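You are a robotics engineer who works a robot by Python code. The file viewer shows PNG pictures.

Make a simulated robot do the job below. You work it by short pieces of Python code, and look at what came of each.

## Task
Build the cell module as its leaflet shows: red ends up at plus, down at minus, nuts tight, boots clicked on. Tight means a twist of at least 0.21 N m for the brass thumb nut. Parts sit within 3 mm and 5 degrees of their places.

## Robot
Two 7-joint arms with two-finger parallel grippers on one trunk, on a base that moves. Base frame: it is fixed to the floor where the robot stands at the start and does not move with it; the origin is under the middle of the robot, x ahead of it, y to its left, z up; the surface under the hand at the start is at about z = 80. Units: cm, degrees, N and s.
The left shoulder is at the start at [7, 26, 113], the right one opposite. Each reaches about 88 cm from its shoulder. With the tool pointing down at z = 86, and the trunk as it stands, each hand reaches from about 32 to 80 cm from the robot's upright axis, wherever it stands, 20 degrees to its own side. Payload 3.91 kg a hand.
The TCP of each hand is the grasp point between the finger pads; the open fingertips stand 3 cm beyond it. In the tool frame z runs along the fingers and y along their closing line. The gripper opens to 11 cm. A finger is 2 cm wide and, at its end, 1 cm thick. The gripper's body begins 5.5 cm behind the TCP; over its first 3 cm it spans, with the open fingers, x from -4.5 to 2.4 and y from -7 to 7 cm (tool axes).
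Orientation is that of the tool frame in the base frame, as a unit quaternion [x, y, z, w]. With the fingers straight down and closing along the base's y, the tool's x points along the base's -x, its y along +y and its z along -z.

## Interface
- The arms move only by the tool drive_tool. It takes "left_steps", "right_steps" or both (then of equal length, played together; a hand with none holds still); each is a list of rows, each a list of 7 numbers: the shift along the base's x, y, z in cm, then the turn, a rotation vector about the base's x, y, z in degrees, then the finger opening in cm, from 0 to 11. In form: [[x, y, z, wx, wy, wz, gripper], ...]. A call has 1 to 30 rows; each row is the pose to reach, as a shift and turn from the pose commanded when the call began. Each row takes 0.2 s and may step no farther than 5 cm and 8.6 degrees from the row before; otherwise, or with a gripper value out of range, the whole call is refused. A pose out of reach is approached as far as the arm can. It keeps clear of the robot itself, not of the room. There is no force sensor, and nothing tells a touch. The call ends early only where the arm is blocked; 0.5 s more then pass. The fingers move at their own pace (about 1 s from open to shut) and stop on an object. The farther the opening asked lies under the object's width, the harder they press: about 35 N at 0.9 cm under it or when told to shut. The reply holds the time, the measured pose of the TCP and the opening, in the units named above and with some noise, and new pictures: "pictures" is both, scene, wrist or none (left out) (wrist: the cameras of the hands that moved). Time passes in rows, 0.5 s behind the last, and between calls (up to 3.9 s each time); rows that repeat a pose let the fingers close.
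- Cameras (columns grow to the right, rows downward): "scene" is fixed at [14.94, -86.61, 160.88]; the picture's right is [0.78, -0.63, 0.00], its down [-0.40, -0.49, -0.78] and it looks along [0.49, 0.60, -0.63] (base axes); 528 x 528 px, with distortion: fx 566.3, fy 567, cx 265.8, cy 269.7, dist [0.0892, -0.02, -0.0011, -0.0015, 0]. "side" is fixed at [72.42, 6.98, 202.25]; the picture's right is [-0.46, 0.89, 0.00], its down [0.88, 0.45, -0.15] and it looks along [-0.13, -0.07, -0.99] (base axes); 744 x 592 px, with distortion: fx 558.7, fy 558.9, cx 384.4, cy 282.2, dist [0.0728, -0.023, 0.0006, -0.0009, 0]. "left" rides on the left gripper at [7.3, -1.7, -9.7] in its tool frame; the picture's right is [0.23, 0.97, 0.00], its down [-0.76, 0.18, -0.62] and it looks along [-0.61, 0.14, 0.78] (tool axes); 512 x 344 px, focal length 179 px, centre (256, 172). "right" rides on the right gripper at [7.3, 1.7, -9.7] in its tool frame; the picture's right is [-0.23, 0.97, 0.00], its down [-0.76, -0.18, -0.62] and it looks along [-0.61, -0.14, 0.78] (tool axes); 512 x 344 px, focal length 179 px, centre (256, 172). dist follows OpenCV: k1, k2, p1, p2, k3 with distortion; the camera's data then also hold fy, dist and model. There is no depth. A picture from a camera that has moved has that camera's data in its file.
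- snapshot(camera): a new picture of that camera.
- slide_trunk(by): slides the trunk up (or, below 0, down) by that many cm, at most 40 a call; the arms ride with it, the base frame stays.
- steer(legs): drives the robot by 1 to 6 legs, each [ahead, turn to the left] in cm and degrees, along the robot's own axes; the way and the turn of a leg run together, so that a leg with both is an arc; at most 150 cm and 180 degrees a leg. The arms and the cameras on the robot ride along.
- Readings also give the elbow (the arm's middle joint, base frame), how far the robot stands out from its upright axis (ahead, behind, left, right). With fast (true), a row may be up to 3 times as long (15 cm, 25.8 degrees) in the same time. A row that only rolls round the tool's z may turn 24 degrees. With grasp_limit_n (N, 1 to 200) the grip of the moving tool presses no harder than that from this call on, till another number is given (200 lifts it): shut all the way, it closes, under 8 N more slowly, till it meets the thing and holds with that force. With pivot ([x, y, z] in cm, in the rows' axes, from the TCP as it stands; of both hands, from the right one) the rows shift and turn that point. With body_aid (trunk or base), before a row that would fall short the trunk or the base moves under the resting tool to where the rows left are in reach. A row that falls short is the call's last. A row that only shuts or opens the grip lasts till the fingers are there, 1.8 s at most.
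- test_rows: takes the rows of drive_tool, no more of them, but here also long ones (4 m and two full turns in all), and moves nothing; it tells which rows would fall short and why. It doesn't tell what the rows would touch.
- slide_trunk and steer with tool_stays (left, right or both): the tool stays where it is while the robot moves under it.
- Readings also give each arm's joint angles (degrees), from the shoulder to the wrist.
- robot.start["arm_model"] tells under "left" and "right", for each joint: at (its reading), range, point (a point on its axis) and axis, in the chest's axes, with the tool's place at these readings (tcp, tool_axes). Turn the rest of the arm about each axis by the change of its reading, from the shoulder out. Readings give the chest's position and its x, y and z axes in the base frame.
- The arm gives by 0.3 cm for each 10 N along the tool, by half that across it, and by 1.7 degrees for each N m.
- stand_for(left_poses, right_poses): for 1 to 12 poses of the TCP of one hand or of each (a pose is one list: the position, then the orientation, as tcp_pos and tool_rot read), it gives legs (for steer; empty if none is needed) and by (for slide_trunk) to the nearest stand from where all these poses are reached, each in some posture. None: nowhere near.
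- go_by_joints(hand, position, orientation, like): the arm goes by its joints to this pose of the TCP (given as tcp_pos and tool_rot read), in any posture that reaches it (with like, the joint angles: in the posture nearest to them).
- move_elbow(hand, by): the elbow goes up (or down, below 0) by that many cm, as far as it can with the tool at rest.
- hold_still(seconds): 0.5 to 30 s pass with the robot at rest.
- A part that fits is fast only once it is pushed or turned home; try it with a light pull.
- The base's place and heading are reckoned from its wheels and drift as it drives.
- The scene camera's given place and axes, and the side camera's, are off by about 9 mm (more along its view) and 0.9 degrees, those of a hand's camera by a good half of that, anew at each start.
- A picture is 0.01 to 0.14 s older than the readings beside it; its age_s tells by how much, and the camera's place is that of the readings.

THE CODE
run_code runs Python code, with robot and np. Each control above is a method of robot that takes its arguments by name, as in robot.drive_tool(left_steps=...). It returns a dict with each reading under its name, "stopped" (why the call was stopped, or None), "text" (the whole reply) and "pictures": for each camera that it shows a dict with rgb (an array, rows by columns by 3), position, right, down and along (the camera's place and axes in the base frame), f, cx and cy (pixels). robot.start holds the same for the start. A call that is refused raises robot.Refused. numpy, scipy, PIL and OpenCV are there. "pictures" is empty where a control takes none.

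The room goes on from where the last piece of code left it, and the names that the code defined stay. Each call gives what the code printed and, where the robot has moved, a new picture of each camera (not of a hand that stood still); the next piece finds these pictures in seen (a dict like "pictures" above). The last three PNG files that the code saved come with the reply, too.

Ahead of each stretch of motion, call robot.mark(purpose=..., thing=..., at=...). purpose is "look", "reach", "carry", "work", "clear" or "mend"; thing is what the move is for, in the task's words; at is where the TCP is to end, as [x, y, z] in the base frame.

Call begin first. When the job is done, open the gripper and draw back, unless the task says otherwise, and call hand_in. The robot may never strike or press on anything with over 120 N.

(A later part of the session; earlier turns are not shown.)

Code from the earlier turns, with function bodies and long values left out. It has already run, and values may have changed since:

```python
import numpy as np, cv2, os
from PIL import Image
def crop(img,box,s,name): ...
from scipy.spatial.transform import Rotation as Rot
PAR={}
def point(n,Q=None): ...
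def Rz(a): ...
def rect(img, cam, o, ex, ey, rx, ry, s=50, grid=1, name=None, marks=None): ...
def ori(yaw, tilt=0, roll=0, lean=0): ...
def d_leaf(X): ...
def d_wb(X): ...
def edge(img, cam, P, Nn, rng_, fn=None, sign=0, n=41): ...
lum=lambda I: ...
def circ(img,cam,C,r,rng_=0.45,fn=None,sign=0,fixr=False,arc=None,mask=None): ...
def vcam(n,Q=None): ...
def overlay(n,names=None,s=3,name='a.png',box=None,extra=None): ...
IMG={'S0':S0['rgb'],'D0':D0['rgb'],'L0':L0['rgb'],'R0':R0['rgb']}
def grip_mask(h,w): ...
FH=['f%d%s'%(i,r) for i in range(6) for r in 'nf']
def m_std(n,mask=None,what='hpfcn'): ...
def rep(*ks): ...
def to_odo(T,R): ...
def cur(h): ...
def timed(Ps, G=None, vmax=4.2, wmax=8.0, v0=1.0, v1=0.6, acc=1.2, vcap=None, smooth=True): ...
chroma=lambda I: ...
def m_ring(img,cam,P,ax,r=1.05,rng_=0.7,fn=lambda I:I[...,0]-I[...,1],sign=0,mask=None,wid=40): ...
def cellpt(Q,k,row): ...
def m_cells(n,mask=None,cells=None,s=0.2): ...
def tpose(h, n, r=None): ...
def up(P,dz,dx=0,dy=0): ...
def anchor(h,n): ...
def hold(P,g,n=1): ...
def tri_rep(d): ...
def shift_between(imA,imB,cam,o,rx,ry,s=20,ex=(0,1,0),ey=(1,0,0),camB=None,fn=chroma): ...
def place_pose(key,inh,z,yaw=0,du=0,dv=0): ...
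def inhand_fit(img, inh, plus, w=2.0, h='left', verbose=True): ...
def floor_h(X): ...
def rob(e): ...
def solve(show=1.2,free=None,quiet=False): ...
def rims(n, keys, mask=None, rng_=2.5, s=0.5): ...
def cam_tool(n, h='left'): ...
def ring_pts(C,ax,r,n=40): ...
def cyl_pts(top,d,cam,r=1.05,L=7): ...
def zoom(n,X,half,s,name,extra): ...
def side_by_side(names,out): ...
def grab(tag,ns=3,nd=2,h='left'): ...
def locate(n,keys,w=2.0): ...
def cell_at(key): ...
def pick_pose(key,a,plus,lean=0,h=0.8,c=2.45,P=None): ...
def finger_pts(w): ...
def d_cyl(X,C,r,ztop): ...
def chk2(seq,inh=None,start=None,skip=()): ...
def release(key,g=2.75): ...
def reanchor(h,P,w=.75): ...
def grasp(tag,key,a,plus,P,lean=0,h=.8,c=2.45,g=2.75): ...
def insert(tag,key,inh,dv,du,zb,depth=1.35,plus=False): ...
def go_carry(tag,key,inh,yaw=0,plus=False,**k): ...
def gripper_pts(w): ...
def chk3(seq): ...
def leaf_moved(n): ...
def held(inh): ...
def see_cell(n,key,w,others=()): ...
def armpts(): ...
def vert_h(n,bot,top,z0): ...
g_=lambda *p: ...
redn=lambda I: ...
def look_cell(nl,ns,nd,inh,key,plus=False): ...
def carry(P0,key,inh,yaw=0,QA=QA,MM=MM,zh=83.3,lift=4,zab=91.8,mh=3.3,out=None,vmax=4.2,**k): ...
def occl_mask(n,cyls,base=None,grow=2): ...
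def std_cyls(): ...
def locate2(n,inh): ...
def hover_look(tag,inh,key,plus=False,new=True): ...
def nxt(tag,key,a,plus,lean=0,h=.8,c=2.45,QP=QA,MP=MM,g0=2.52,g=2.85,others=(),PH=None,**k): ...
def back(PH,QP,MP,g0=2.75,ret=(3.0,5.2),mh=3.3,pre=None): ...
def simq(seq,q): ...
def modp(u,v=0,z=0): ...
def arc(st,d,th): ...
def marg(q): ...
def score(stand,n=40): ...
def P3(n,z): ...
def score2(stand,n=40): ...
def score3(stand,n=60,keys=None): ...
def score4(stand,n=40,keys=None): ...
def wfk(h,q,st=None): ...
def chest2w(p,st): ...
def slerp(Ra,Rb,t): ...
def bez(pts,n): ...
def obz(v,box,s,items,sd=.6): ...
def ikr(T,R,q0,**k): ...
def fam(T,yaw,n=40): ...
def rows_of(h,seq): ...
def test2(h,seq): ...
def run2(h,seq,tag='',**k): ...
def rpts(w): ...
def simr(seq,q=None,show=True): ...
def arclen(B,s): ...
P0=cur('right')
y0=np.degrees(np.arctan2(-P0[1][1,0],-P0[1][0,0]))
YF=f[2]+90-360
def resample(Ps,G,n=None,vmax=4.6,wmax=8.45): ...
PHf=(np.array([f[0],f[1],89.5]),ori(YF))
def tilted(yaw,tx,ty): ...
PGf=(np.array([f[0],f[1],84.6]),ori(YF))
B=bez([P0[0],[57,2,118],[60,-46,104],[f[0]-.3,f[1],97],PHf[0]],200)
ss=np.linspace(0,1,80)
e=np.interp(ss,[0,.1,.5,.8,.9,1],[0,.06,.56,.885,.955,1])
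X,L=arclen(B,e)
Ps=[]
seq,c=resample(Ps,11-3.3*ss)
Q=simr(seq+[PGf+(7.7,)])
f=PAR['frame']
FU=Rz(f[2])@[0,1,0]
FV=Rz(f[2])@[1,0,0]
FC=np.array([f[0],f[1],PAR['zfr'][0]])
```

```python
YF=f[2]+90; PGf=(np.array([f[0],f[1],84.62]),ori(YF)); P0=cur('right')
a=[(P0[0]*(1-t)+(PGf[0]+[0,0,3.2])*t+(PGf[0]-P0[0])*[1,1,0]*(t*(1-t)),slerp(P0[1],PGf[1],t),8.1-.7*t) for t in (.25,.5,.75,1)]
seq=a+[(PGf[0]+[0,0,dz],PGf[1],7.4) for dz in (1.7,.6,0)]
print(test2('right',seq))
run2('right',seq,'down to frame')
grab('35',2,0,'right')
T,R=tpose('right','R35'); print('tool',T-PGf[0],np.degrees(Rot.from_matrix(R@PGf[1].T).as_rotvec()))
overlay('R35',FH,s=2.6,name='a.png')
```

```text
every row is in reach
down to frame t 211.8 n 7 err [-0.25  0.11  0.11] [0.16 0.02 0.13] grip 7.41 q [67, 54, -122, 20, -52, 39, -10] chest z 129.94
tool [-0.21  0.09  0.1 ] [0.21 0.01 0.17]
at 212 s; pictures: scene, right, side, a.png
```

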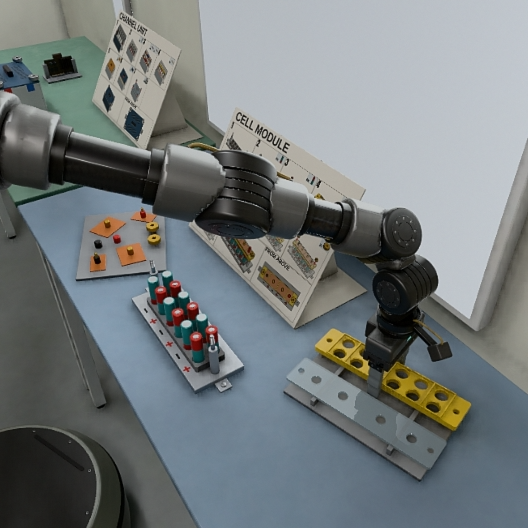

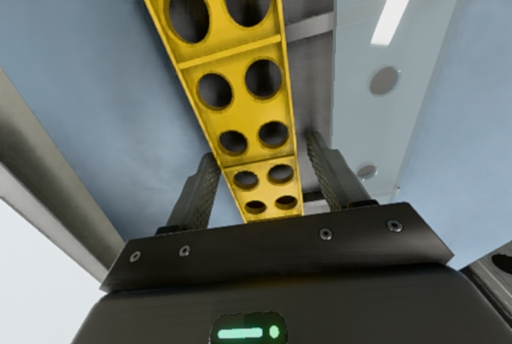

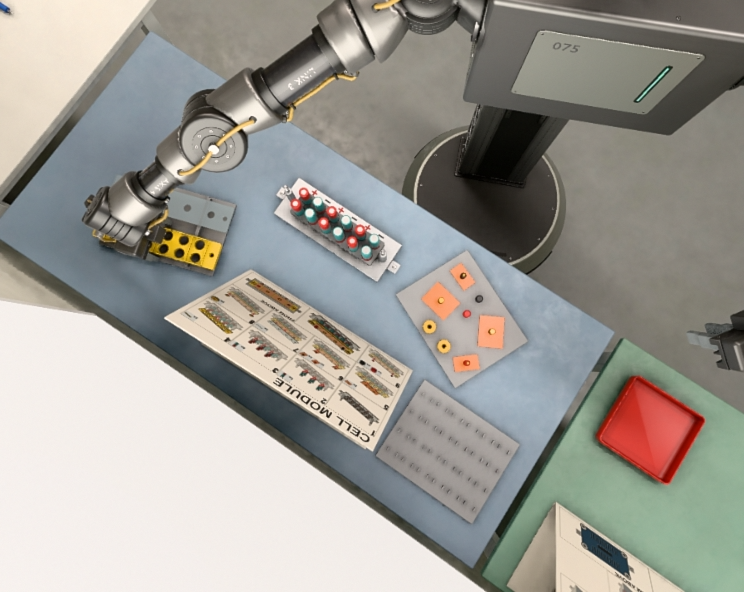

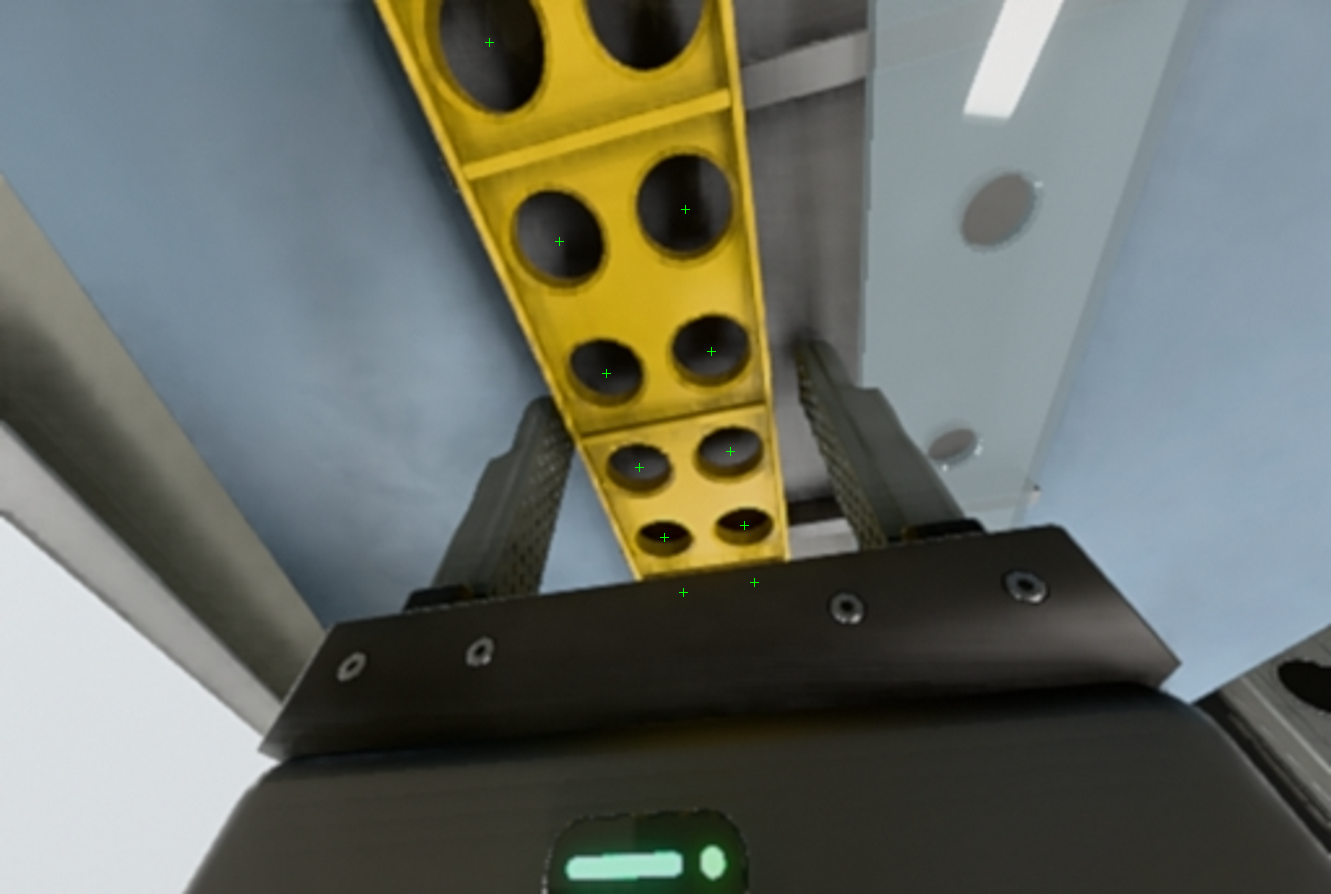

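```python
PG2=(PGf[0]+[.14,-.03,0],PGf[1])
run2('right',[PG2+(7.4,),PG2+(5.0,)],'grip frame')
grab('35g',3,0,'right')
T,R=tpose('right','R35g'); print('tool',T-PGf[0],np.degrees(Rot.from_matrix(R@PGf[1].T).as_rotvec()))
b=PAR['base']; YM=b[2]+90
PHm=(modp(0,0,93.0),ori(YM))
B=bez([PG2[0]+[0,0,2],PG2[0]+[0,0,11],[56,-42,96.5],PHm[0]+[0,-4,4],PHm[0]+[0,0,.7]],40)
Ps=[PG2]+[(B[i],ori(YF+(YM-YF)*np.clip((i/39-.15)/.65,0,1))) for i in range(40)]+[PHm]
seq=timed(Ps,[5.0]*len(Ps),v0=.8,v1=.6,vmax=4.0)
cor=np.array([[u,v,z] for u in np.linspace(-13.6,13.6,15) for v in (-3.1,3.1) for z in (2.3,1.2)])
print(len(seq)); 
for T,R,g in seq:
    C=T+cor@R.T; print(np.round(T,1),'leaf %.1f'%d_leaf(C).min(),'bottom %.1f'%C[:,2].min(),'dist post0 %.1f'%np.hypot(*(C[:,:2]-modp(-12.2)[:2]).T).min())
simr(seq); print(test2('right',seq+[(modp(0,0,89),PHm[1],5.0)]))
```

```text
grip frame t 212.7 n 2 err [-0.21 -0.01 -0.05] [0.16 0.02 0.13] grip 5.85 q [67, 53, -124, 19, -50, 41, -9] chest z 129.94
tool [-0.02  0.01 -0.02] [0.21 0.05 0.1 ]
14
[ 71.7 -49.2  86. ] leaf 6.2 bottom 83.7 dist post0 18.1
[ 71.4 -49.   88.6] leaf 5.8 bottom 86.3 dist post0 17.7
[ 69.5 -47.8  91.5] leaf 5.3 bottom 89.2 dist post0 15.5
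[ 66.7 -45.6  93.4] leaf 5.9 bottom 91.1 dist post0 12.6
[ 64.  -43.   94.5] leaf 7.9 bottom 92.2 dist post0 9.8
[ 61.4 -40.   95.2] leaf 9.8 bottom 92.9 dist post0 7.8
[ 59.  -36.8  95.7] leaf 11.7 bottom 93.4 dist post0 6.0
[ 56.9 -33.4  95.9] leaf 13.4 bottom 93.6 dist post0 4.2
[ 55.1 -29.8  95.9] leaf 15.0 bottom 93.6 dist post0 2.4
[ 53.5 -26.2  95.8] leaf 16.5 bottom 93.5 dist post0 0.8
[ 52.2 -22.4  95.5] leaf 17.3 bottom 93.2 dist post0 1.4
[ 51.3 -19.   94.8] leaf 17.9 bottom 92.5 dist post0 2.5
[ 51.  -16.7  94. ] leaf 17.9 bottom 91.7 dist post0 3.0
[ 51.  -16.3  93. ] leaf 17.4 bottom 90.7 dist post0 3.1
q end [ 74.  67. -97. 134. -79. -19.  89.] min [  69.   54. -123.   21.  -80.  -19.  -16.] max [ 78.  87. -94. 135. -54.  39.  89.] err 0.00 hand-leaf 12.5 arm-leaf 18.7 wb 13.2
every row is in reach
at 213 s; pictures: scene, right, side
```

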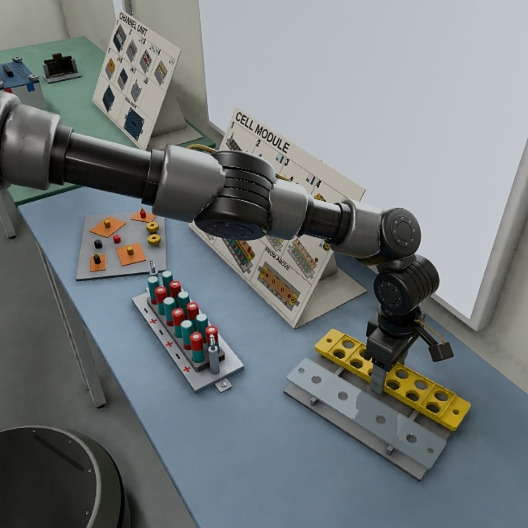

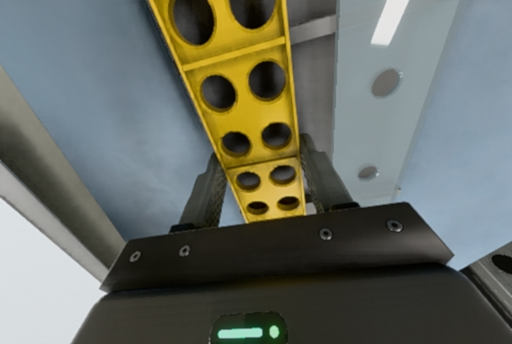

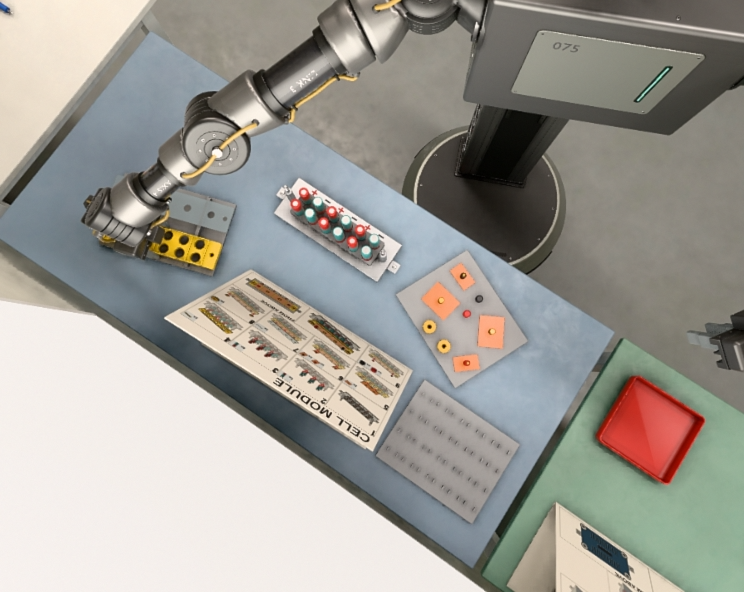

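```python
robot.mark(purpose='carry',thing='yellow frame',at=[float(x) for x in to_odo(modp(0,0,89.15),PHm[1])[0]])
run2('right',seq,'carry frame')
grab('36',6,6,'right')
crop(IMG['R36'],(100,0,400,240),4.4,'a.png'); crop(IMG['S36'],(110,200,270,400),5,'b.png'); crop(IMG['D36'],(250,150,420,300),6,'c.png')
```

```text
carry frame t 216.2 n 14 err [-0.15  0.04 -0.05] [-0.15  0.17  0.03] grip 5.85 q [84, 66, -111, 134, -72, -20, 89] chest z 129.81
at 216 s; pictures: scene, right, side, a.png, b.png, c.png
```

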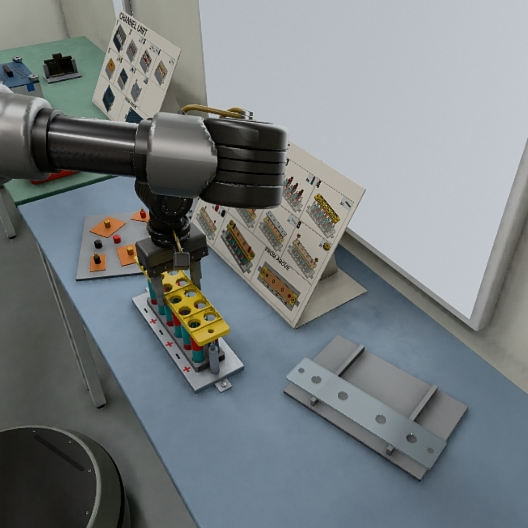

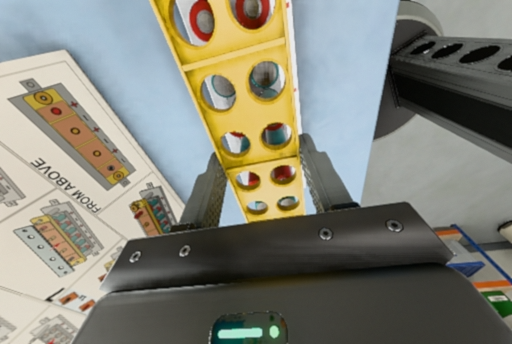

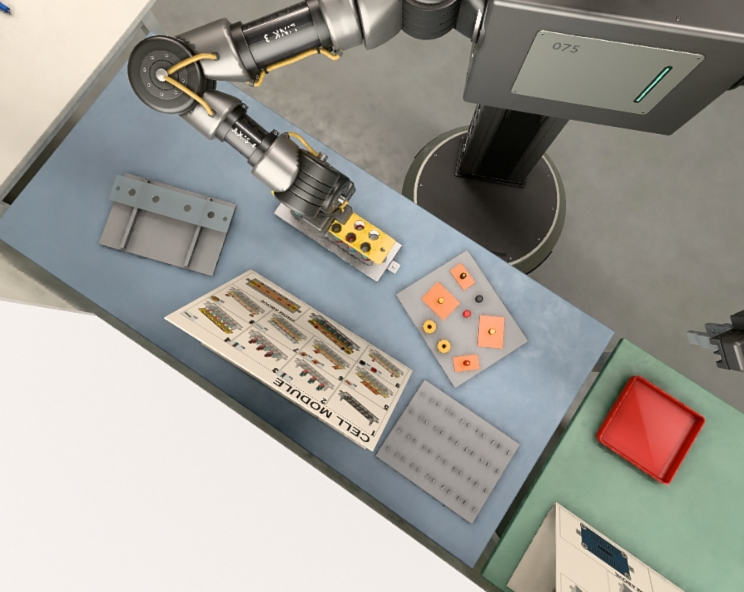

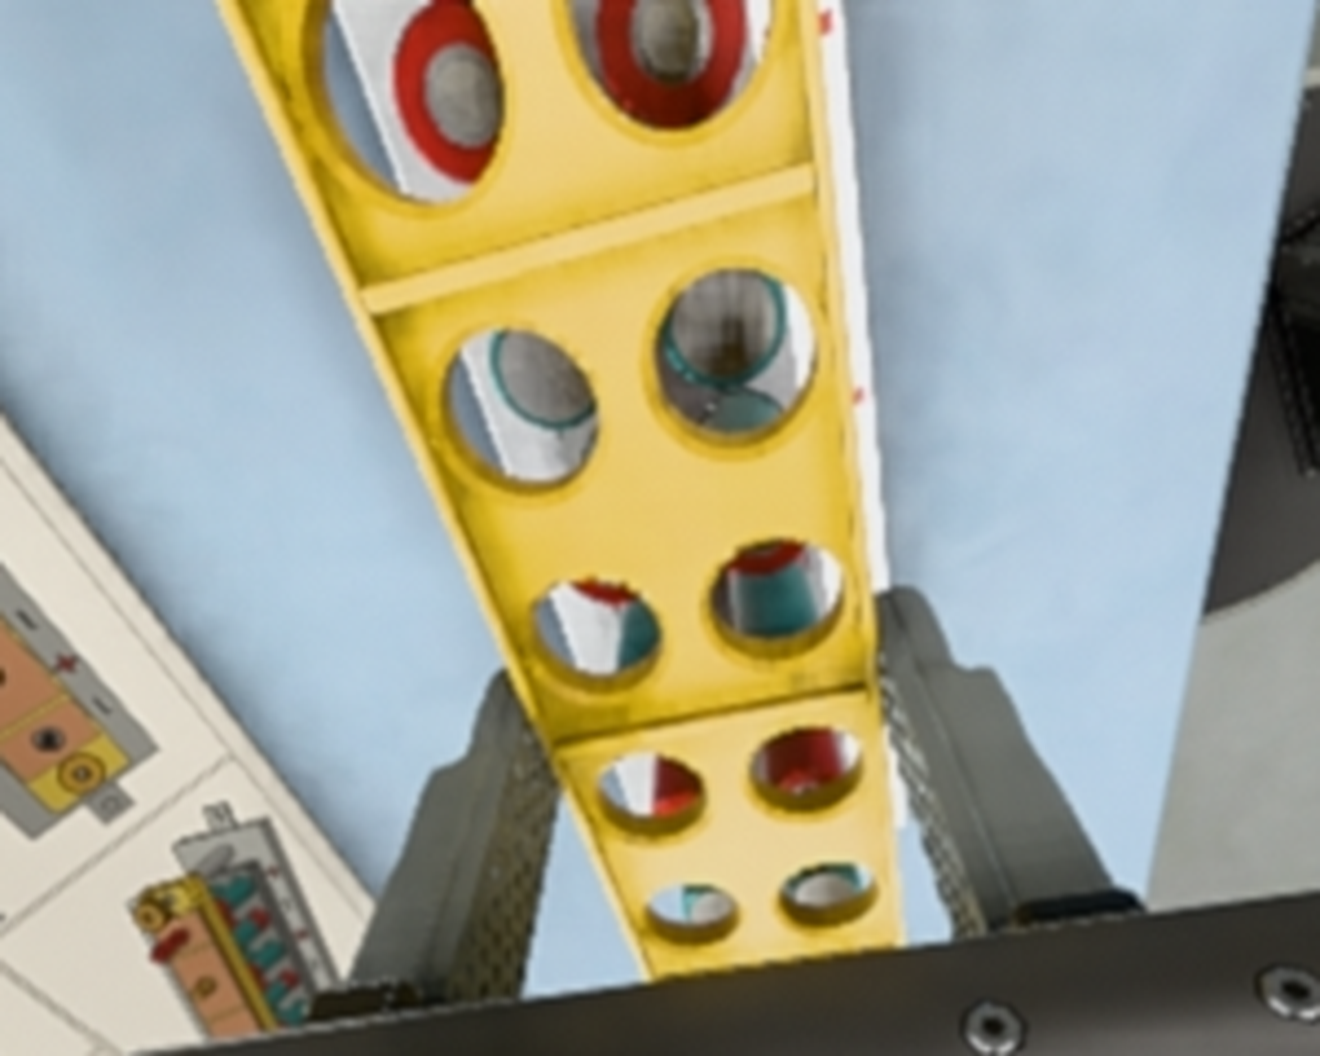

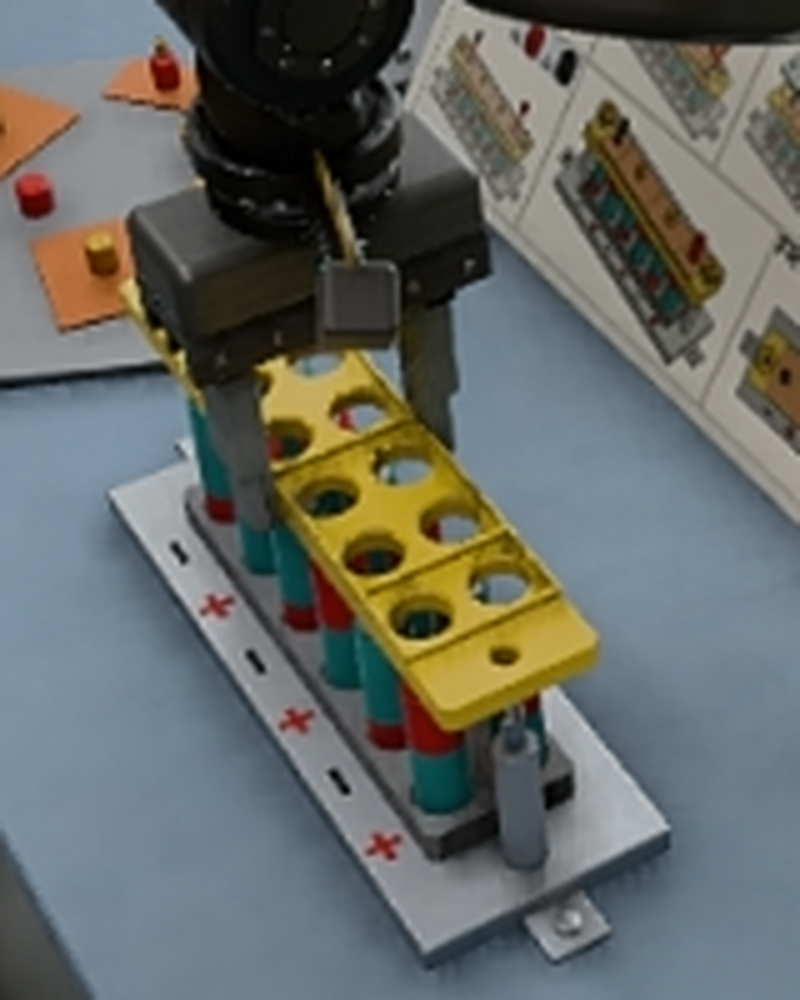

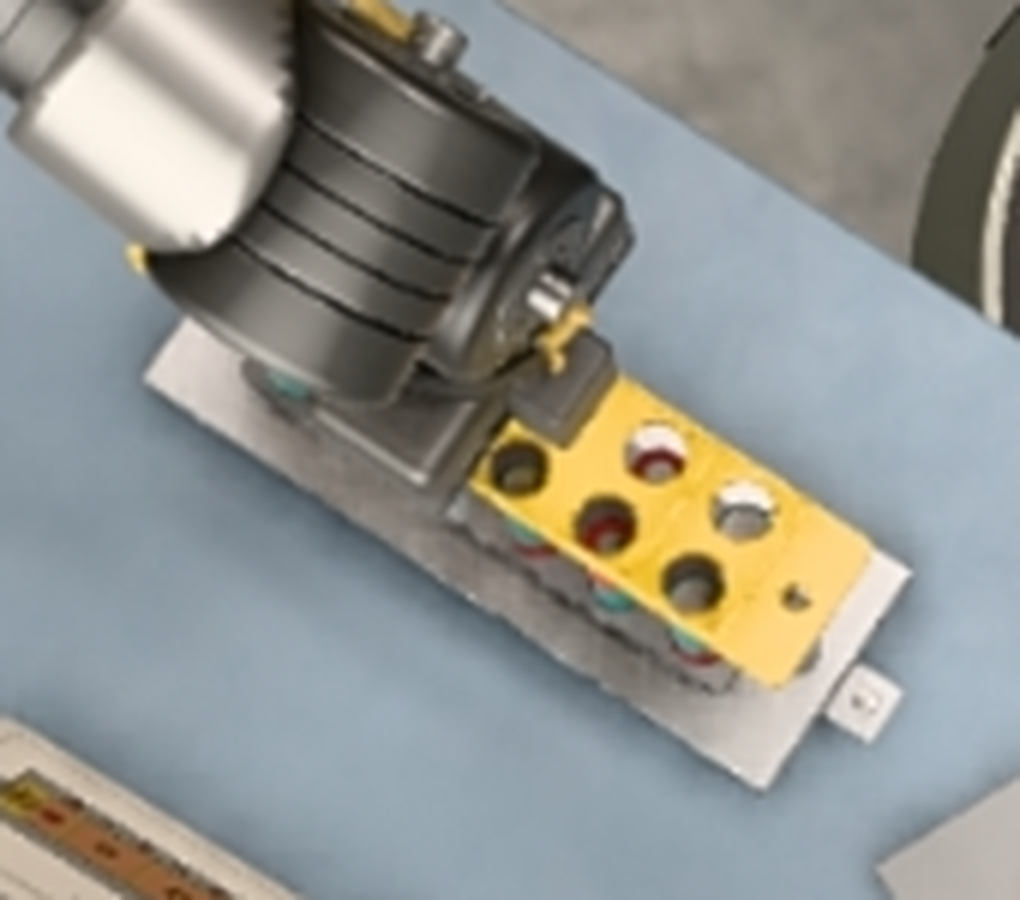

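```python
b=PAR['base']; MU=Rz(b[2])@[0,1,0]; MV=Rz(b[2])@[1,0,0]
T,R=tpose('right','R36'); print('tool',T,np.degrees(Rot.from_matrix(R@PHm[1].T).as_rotvec()))
zt=T[2]-(84.6-83.14)
mk=[(u,v,1.1) for u in (-9,-5.4,-1.8,1.8,5.4,9) for v in (-1.5,1.5)]+[(-12.2,0,.45),(12.2,0,.45)]
rect(IMG['R36'],vcam('R36'),modp(0,0,zt),MU,MV,(-11,7),(-4,4),s=70,name='a.png',marks=mk)
rect(IMG['R36'],vcam('R36'),modp(0,0,88.2),MU,MV,(-12,6),(-4,4),s=70,name='b.png',marks=[(u,v,r) for u in (-9,-5.4,-1.8,1.8,5.4,9) for v in (-1.5,1.5) for r in (1.05,.5)])
a1=rect(IMG['S36'],vcam('S36'),modp(0,0,zt),MU,MV,(-15,5),(-4,4),s=60,marks=mk)
a2=rect(IMG['D36'],vcam('D36'),modp(0,0,zt),MU,MV,(-5,15),(-4,4),s=60,marks=mk)
Image.fromarray(np.vstack([a1,a2])).save('c.png')
```

```text
tool [ 50.84 -16.3   92.92] [-0.08  0.15  0.14]
at 216 s; pictures: a.png, b.png, c.png
```

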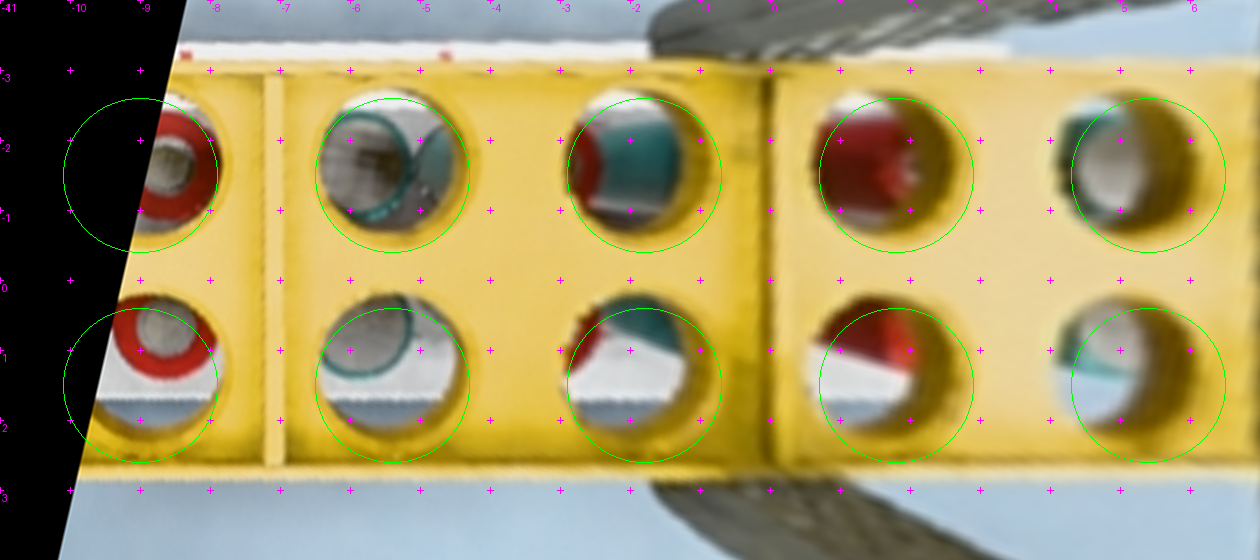

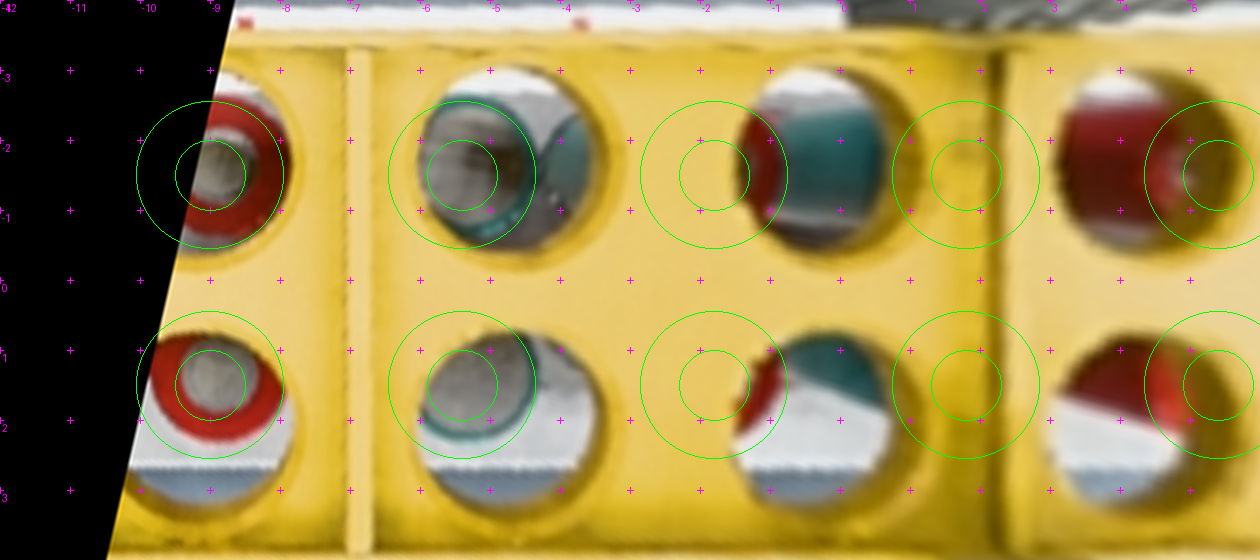

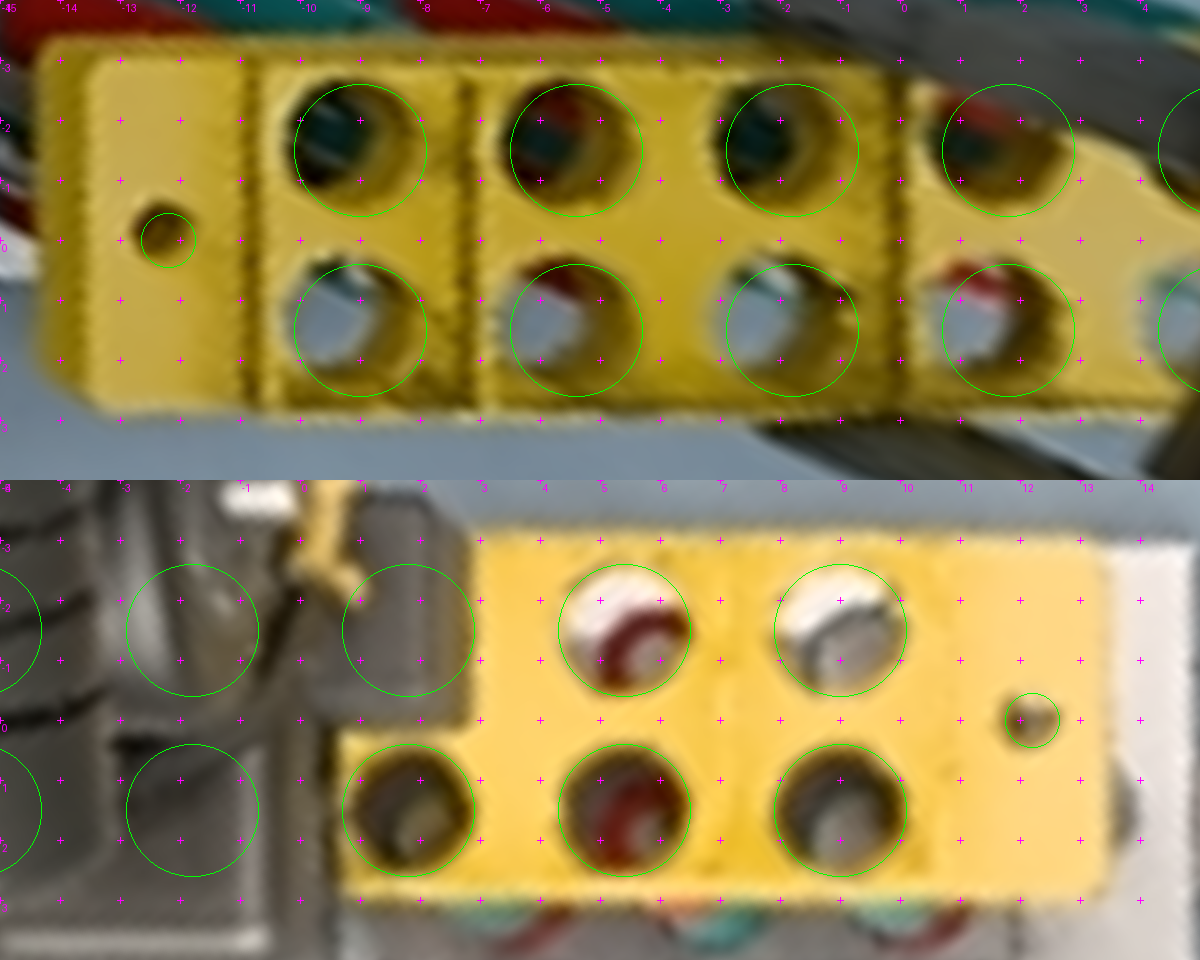

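```python
def yel(c): return (c[...,0]+c[...,1])/2-c[...,2]
def loff(n,A,B,N,rng_=.4,fn=None,sign=0,k=15):
    P=np.linspace(A,B,k); o=edge(IMG[n],vcam(n),P,np.tile(N,(k,1)),rng_,fn=fn,sign=sign); d=o[0]; 
    return round(float(np.median(d)),3),round(float(np.std(d)),2)
print(type(edge(IMG['R36'],vcam('R36'),np.array([modp(-5,3,zt)]),np.array([MV]),.4)))
print('R36 base near edge',[loff('R36',modp(a,-4.93,81.11),modp(c,-4.93,81.11),MV,.6,lum) for a,c in ((-9,-5),(-5,0),(0,3))])
print('R36 base far edge',[loff('R36',modp(a,4.93,81.11),modp(c,4.93,81.11),MV,.6,lum) for a,c in ((-10,-8.2),(-4.5,-1.8),(2.5,4.5))])
print('R36 frame near',[loff('R36',modp(a,-3,zt+.25),modp(c,-3,zt+.25),MV,.4,yel,1) for a,c in ((-8,-5),(-5,-2),(3,6))])
print('R36 frame far',[loff('R36',modp(a,3,zt+.25),modp(c,3,zt+.25),MV,.4,yel,-1) for a,c in ((-9,-5),(-5,-2),(3,6))])
print('D36 frame near',[loff('D36',modp(a,-3,zt+.25),modp(c,-3,zt+.25),MV,.4,yel,1) for a,c in ((3.5,7),(7,10.5))],'far',[loff('D36',modp(a,3,zt-.8),modp(c,3,zt-.8),MV,.4,yel,-1) for a,c in ((2,7),(7,12.5))])
print('D33 on rack near',loff('D33',FC+FU*2-3*FV+[0,0,.25],FC+FU*10-3*FV+[0,0,.25],FV,.4,yel,1),'far',loff('D33',FC+FU*2+3*FV+[0,0,.25],FC+FU*10+3*FV+[0,0,.25],FV,.4,yel,-1))
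for n,u in (('S36',-12.2),('D36',12.2)):
    o=circ(IMG[n],vcam(n),modp(u,0,zt),.47,rng_=.3,fn=lum); print(n,[np.round(x,2) for x in o], np.round((o[0]-modp(u,0,zt))@np.c_[MU,MV],2))
for n,k in (('S33','fh0'),('D33','fh1')):
    o=circ(IMG[n],vcam(n),point(k),.47,rng_=.3,fn=lum); print(n,np.round((o[0]-point(k))@np.c_[FU,FV],2),o[1])
ims=[]
for n,u in (('S33',-12.2),('D33',-12.2),('S33',12.2),('D33',12.2)):
    zoom(n,modp(u,0,88),14,12,'z%d.png'%len(ims),[modp(u,0,89.85),modp(u,0,86.85)]); ims.append('z%d.png'%len(ims))
side_by_side(ims,'a.png')
```

```text
<class 'tuple'>
R36 base near edge [(-0.091, 0.01), (-0.097, 0.02), (-0.096, 0.02)]
R36 base far edge [(-0.113, 0.01), (-0.101, 0.01), (-0.086, 0.01)]
R36 frame near [(-0.082, 0.02), (-0.067, 0.02), (-0.106, 0.01)]
R36 frame far [(-0.277, 0.0), (-0.284, 0.0), (-0.288, 0.0)]
D36 frame near [(-0.076, 0.03), (-0.054, 0.02)] far [(-0.079, 0.06), (-0.067, 0.04)]
D33 on rack near (-0.001, 0.04) far (0.066, 0.05)
S36 [array([ 49.55, -28.59,  91.46]), np.float64(0.47), np.float64(0.98)] [-0.13 -0.16]
D36 [array([52.31, -4.28, 91.46]), np.float64(0.45), np.float64(0.75)] [-0.06  0.03]
S33 [-0.03 -0.01] 0.49687241422302747
D33 [0.01 0.  ] 0.44704356193622824
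at 216 s; pictures: a.png
```

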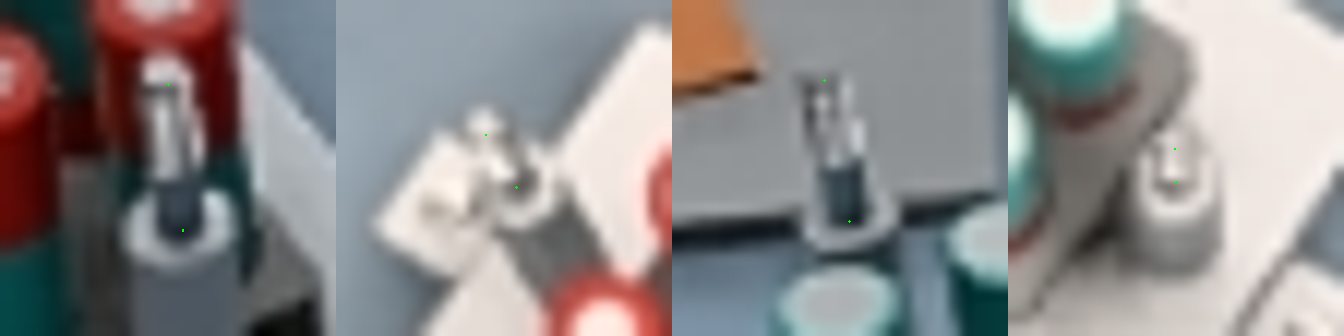

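```python
Pc=cur('right'); Pa=(Pc[0]+.10*MV+.04*MU,Pc[1])
seq=[up(Pa,dz)+(5.0,) for dz in (-.1,-.5,-1.0,-1.5)]
run2('right',seq,'onto posts')
grab('37',4,4,'right')
T,R=tpose('right','R37'); print('tool',T,np.degrees(Rot.from_matrix(R@PHm[1].T).as_rotvec())); zt=T[2]-1.46
def frame_meas(n,zt):
    print('base near',[loff(n,modp(a,-4.93,81.11),modp(c,-4.93,81.11),MV,.6,lum) for a,c in ((-9,-5),(-5,0))],'far',[loff(n,modp(a,4.93,81.11),modp(c,4.93,81.11),MV,.6,lum) for a,c in ((-10,-8.2),(-4.5,-1.8))])
    print('frame near',[loff(n,modp(a,-3,zt+.25),modp(c,-3,zt+.25),MV,.4,yel,1) for a,c in ((-8,-5),(3,6))],'far',[loff(n,modp(a,3,zt+.25),modp(c,3,zt+.25),MV,.4,yel,-1) for a,c in ((-9,-5),(3,6))])
frame_meas('R37',zt)
print('in-hand change',np.abs(IMG['R37'][130:215,235:290].astype(int)-IMG['R36'][130:215,235:290]).mean())
a1=rect(IMG['S37'],vcam('S37'),modp(0,0,zt),MU,MV,(-15,5),(-4,4),s=60,marks=mk)
a2=rect(IMG['D37'],vcam('D37'),modp(0,0,zt),MU,MV,(-5,15),(-4,4),s=60,marks=mk)
a3=rect(IMG['R37'],vcam('R37'),modp(0,0,zt),MU,MV,(-12,8),(-4,4),s=60,marks=mk)
Image.fromarray(np.vstack([a1,a2,a3])).save('c.png')
```

```text
onto posts t 217.3 n 4 err [-0.22  0.15  0.06] [-0.15  0.17  0.03] grip 5.85 q [82, 65, -111, 132, -70, -21, 87] chest z 129.81
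tool [ 50.92 -16.27  91.62] [-0.13  0.22  0.12]
base near [(-0.121, 0.06), (-0.134, 0.02)] far [(-0.439, 0.21), (-0.036, 0.19)]
frame near [(0.026, 0.03), (0.042, 0.01)] far [(-0.108, 0.01), (-0.173, 0.01)]
in-hand change 17.504171122994652
at 217 s; pictures: scene, right, side, c.png
```

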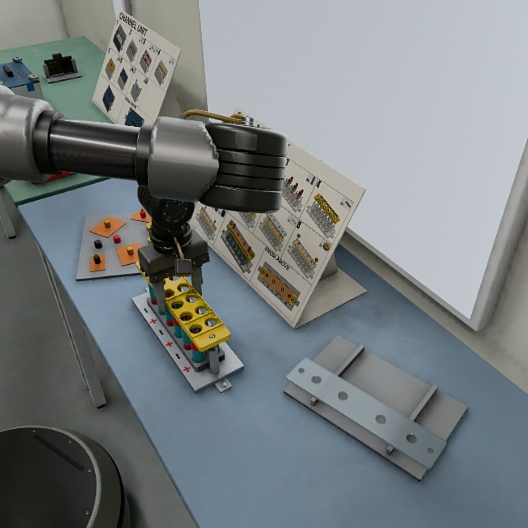

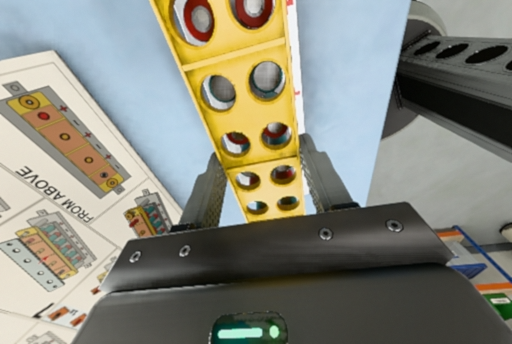

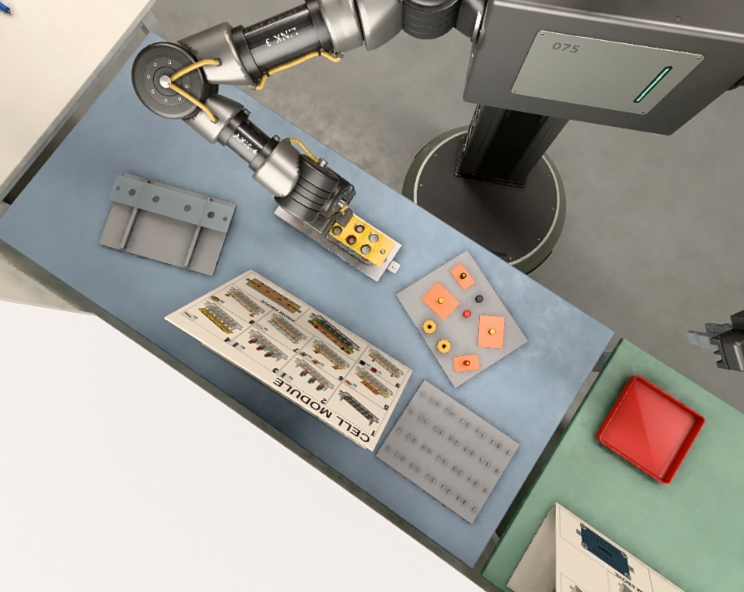

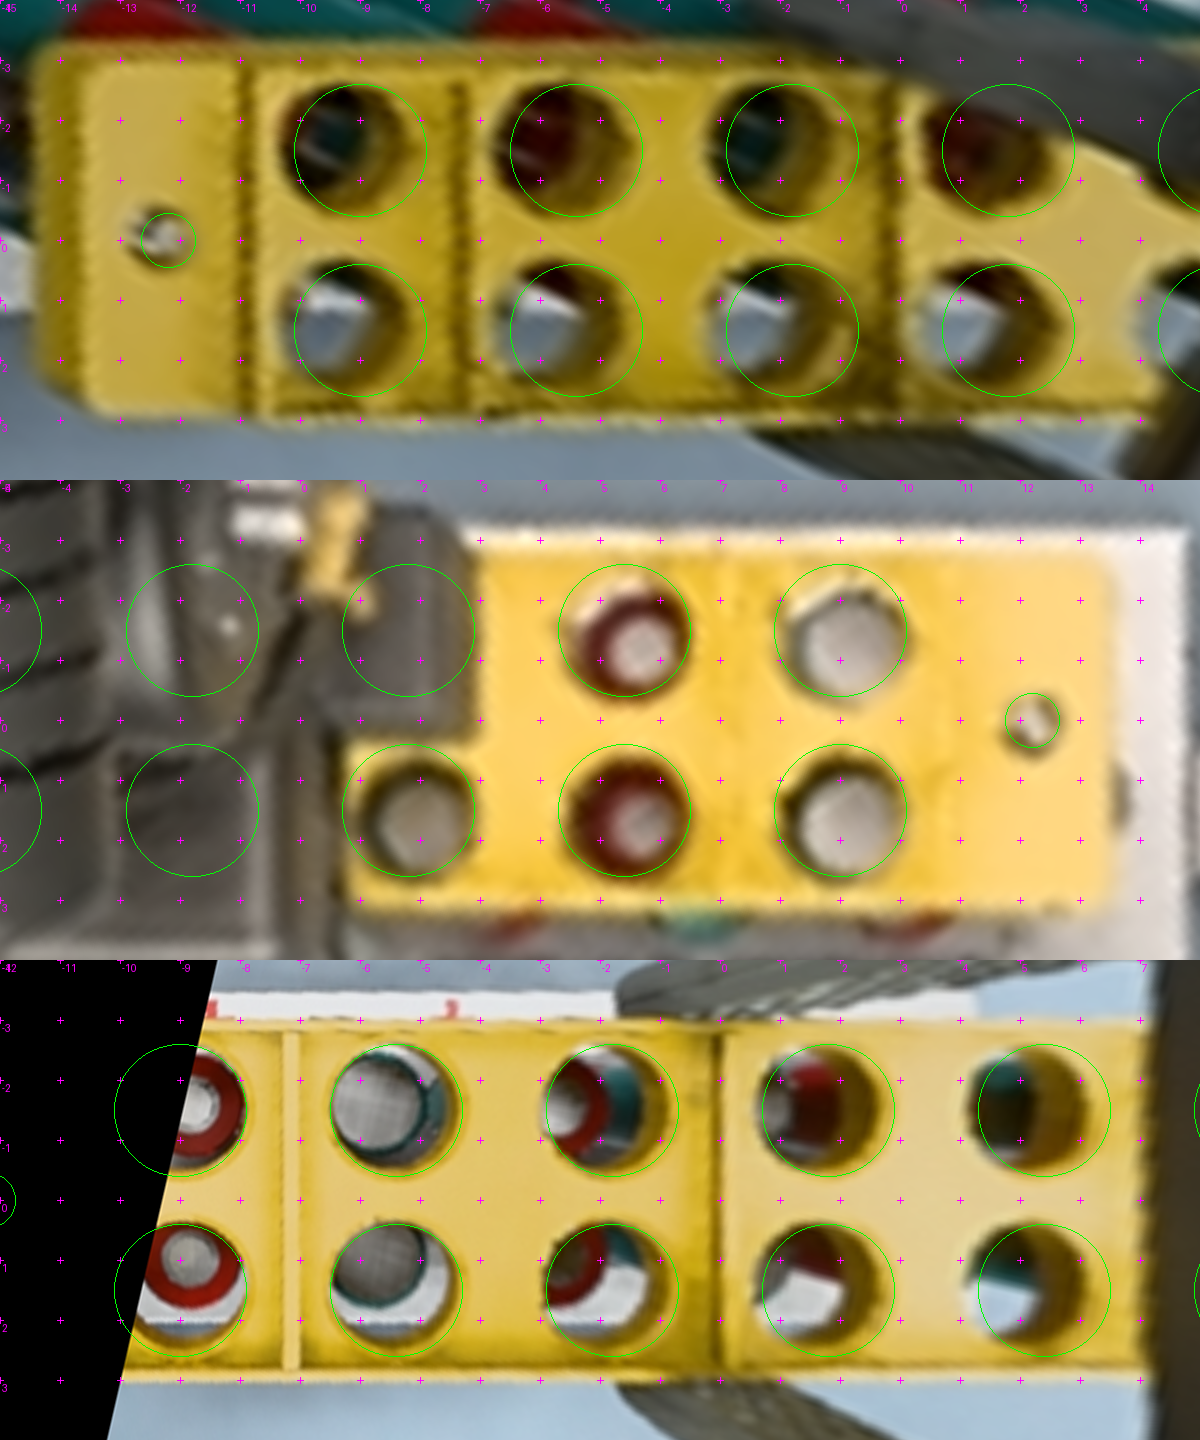

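```python
Pc=cur('right'); print(Pc[0]); Pa=(Pc[0]-.03*MV+.02*MU,Pc[1])
seq=[up(Pa,dz)+(5.0,) for dz in (-.4,-.8,-1.1,-1.4,-1.7,-2.0)]
run2('right',seq,'seat frame')
grab('38',4,4,'right')
T,R=tpose('right','R38'); print('tool',T,np.degrees(Rot.from_matrix(R@PHm[1].T).as_rotvec())); zt=T[2]-1.46
a1=rect(IMG['S38'],vcam('S38'),modp(0,0,zt),MU,MV,(-15,5),(-4,4),s=60,marks=mk)
a2=rect(IMG['D38'],vcam('D38'),modp(0,0,zt),MU,MV,(-5,15),(-4,4),s=60,marks=mk)
a3=rect(IMG['R38'],vcam('R38'),modp(0,0,zt),MU,MV,(-12,8),(-4,4),s=60,marks=mk)
Image.fromarray(np.vstack([a1,a2,a3])).save('c.png'); crop(IMG['S38'],(130,260,260,400),7,'b.png')
```

```text
[ 51.11 -16.32  91.5 ]
seat frame t 218.8 n 6 err [-0.2  -0.02  0.08] [0.17 0.15 0.12] grip 5.85 q [79, 65, -111, 130, -68, -24, 84] chest z 129.81
tool [ 50.89 -16.29  89.61] [0.15 0.14 0.15]
at 219 s; pictures: scene, right, side, c.png, b.png
```

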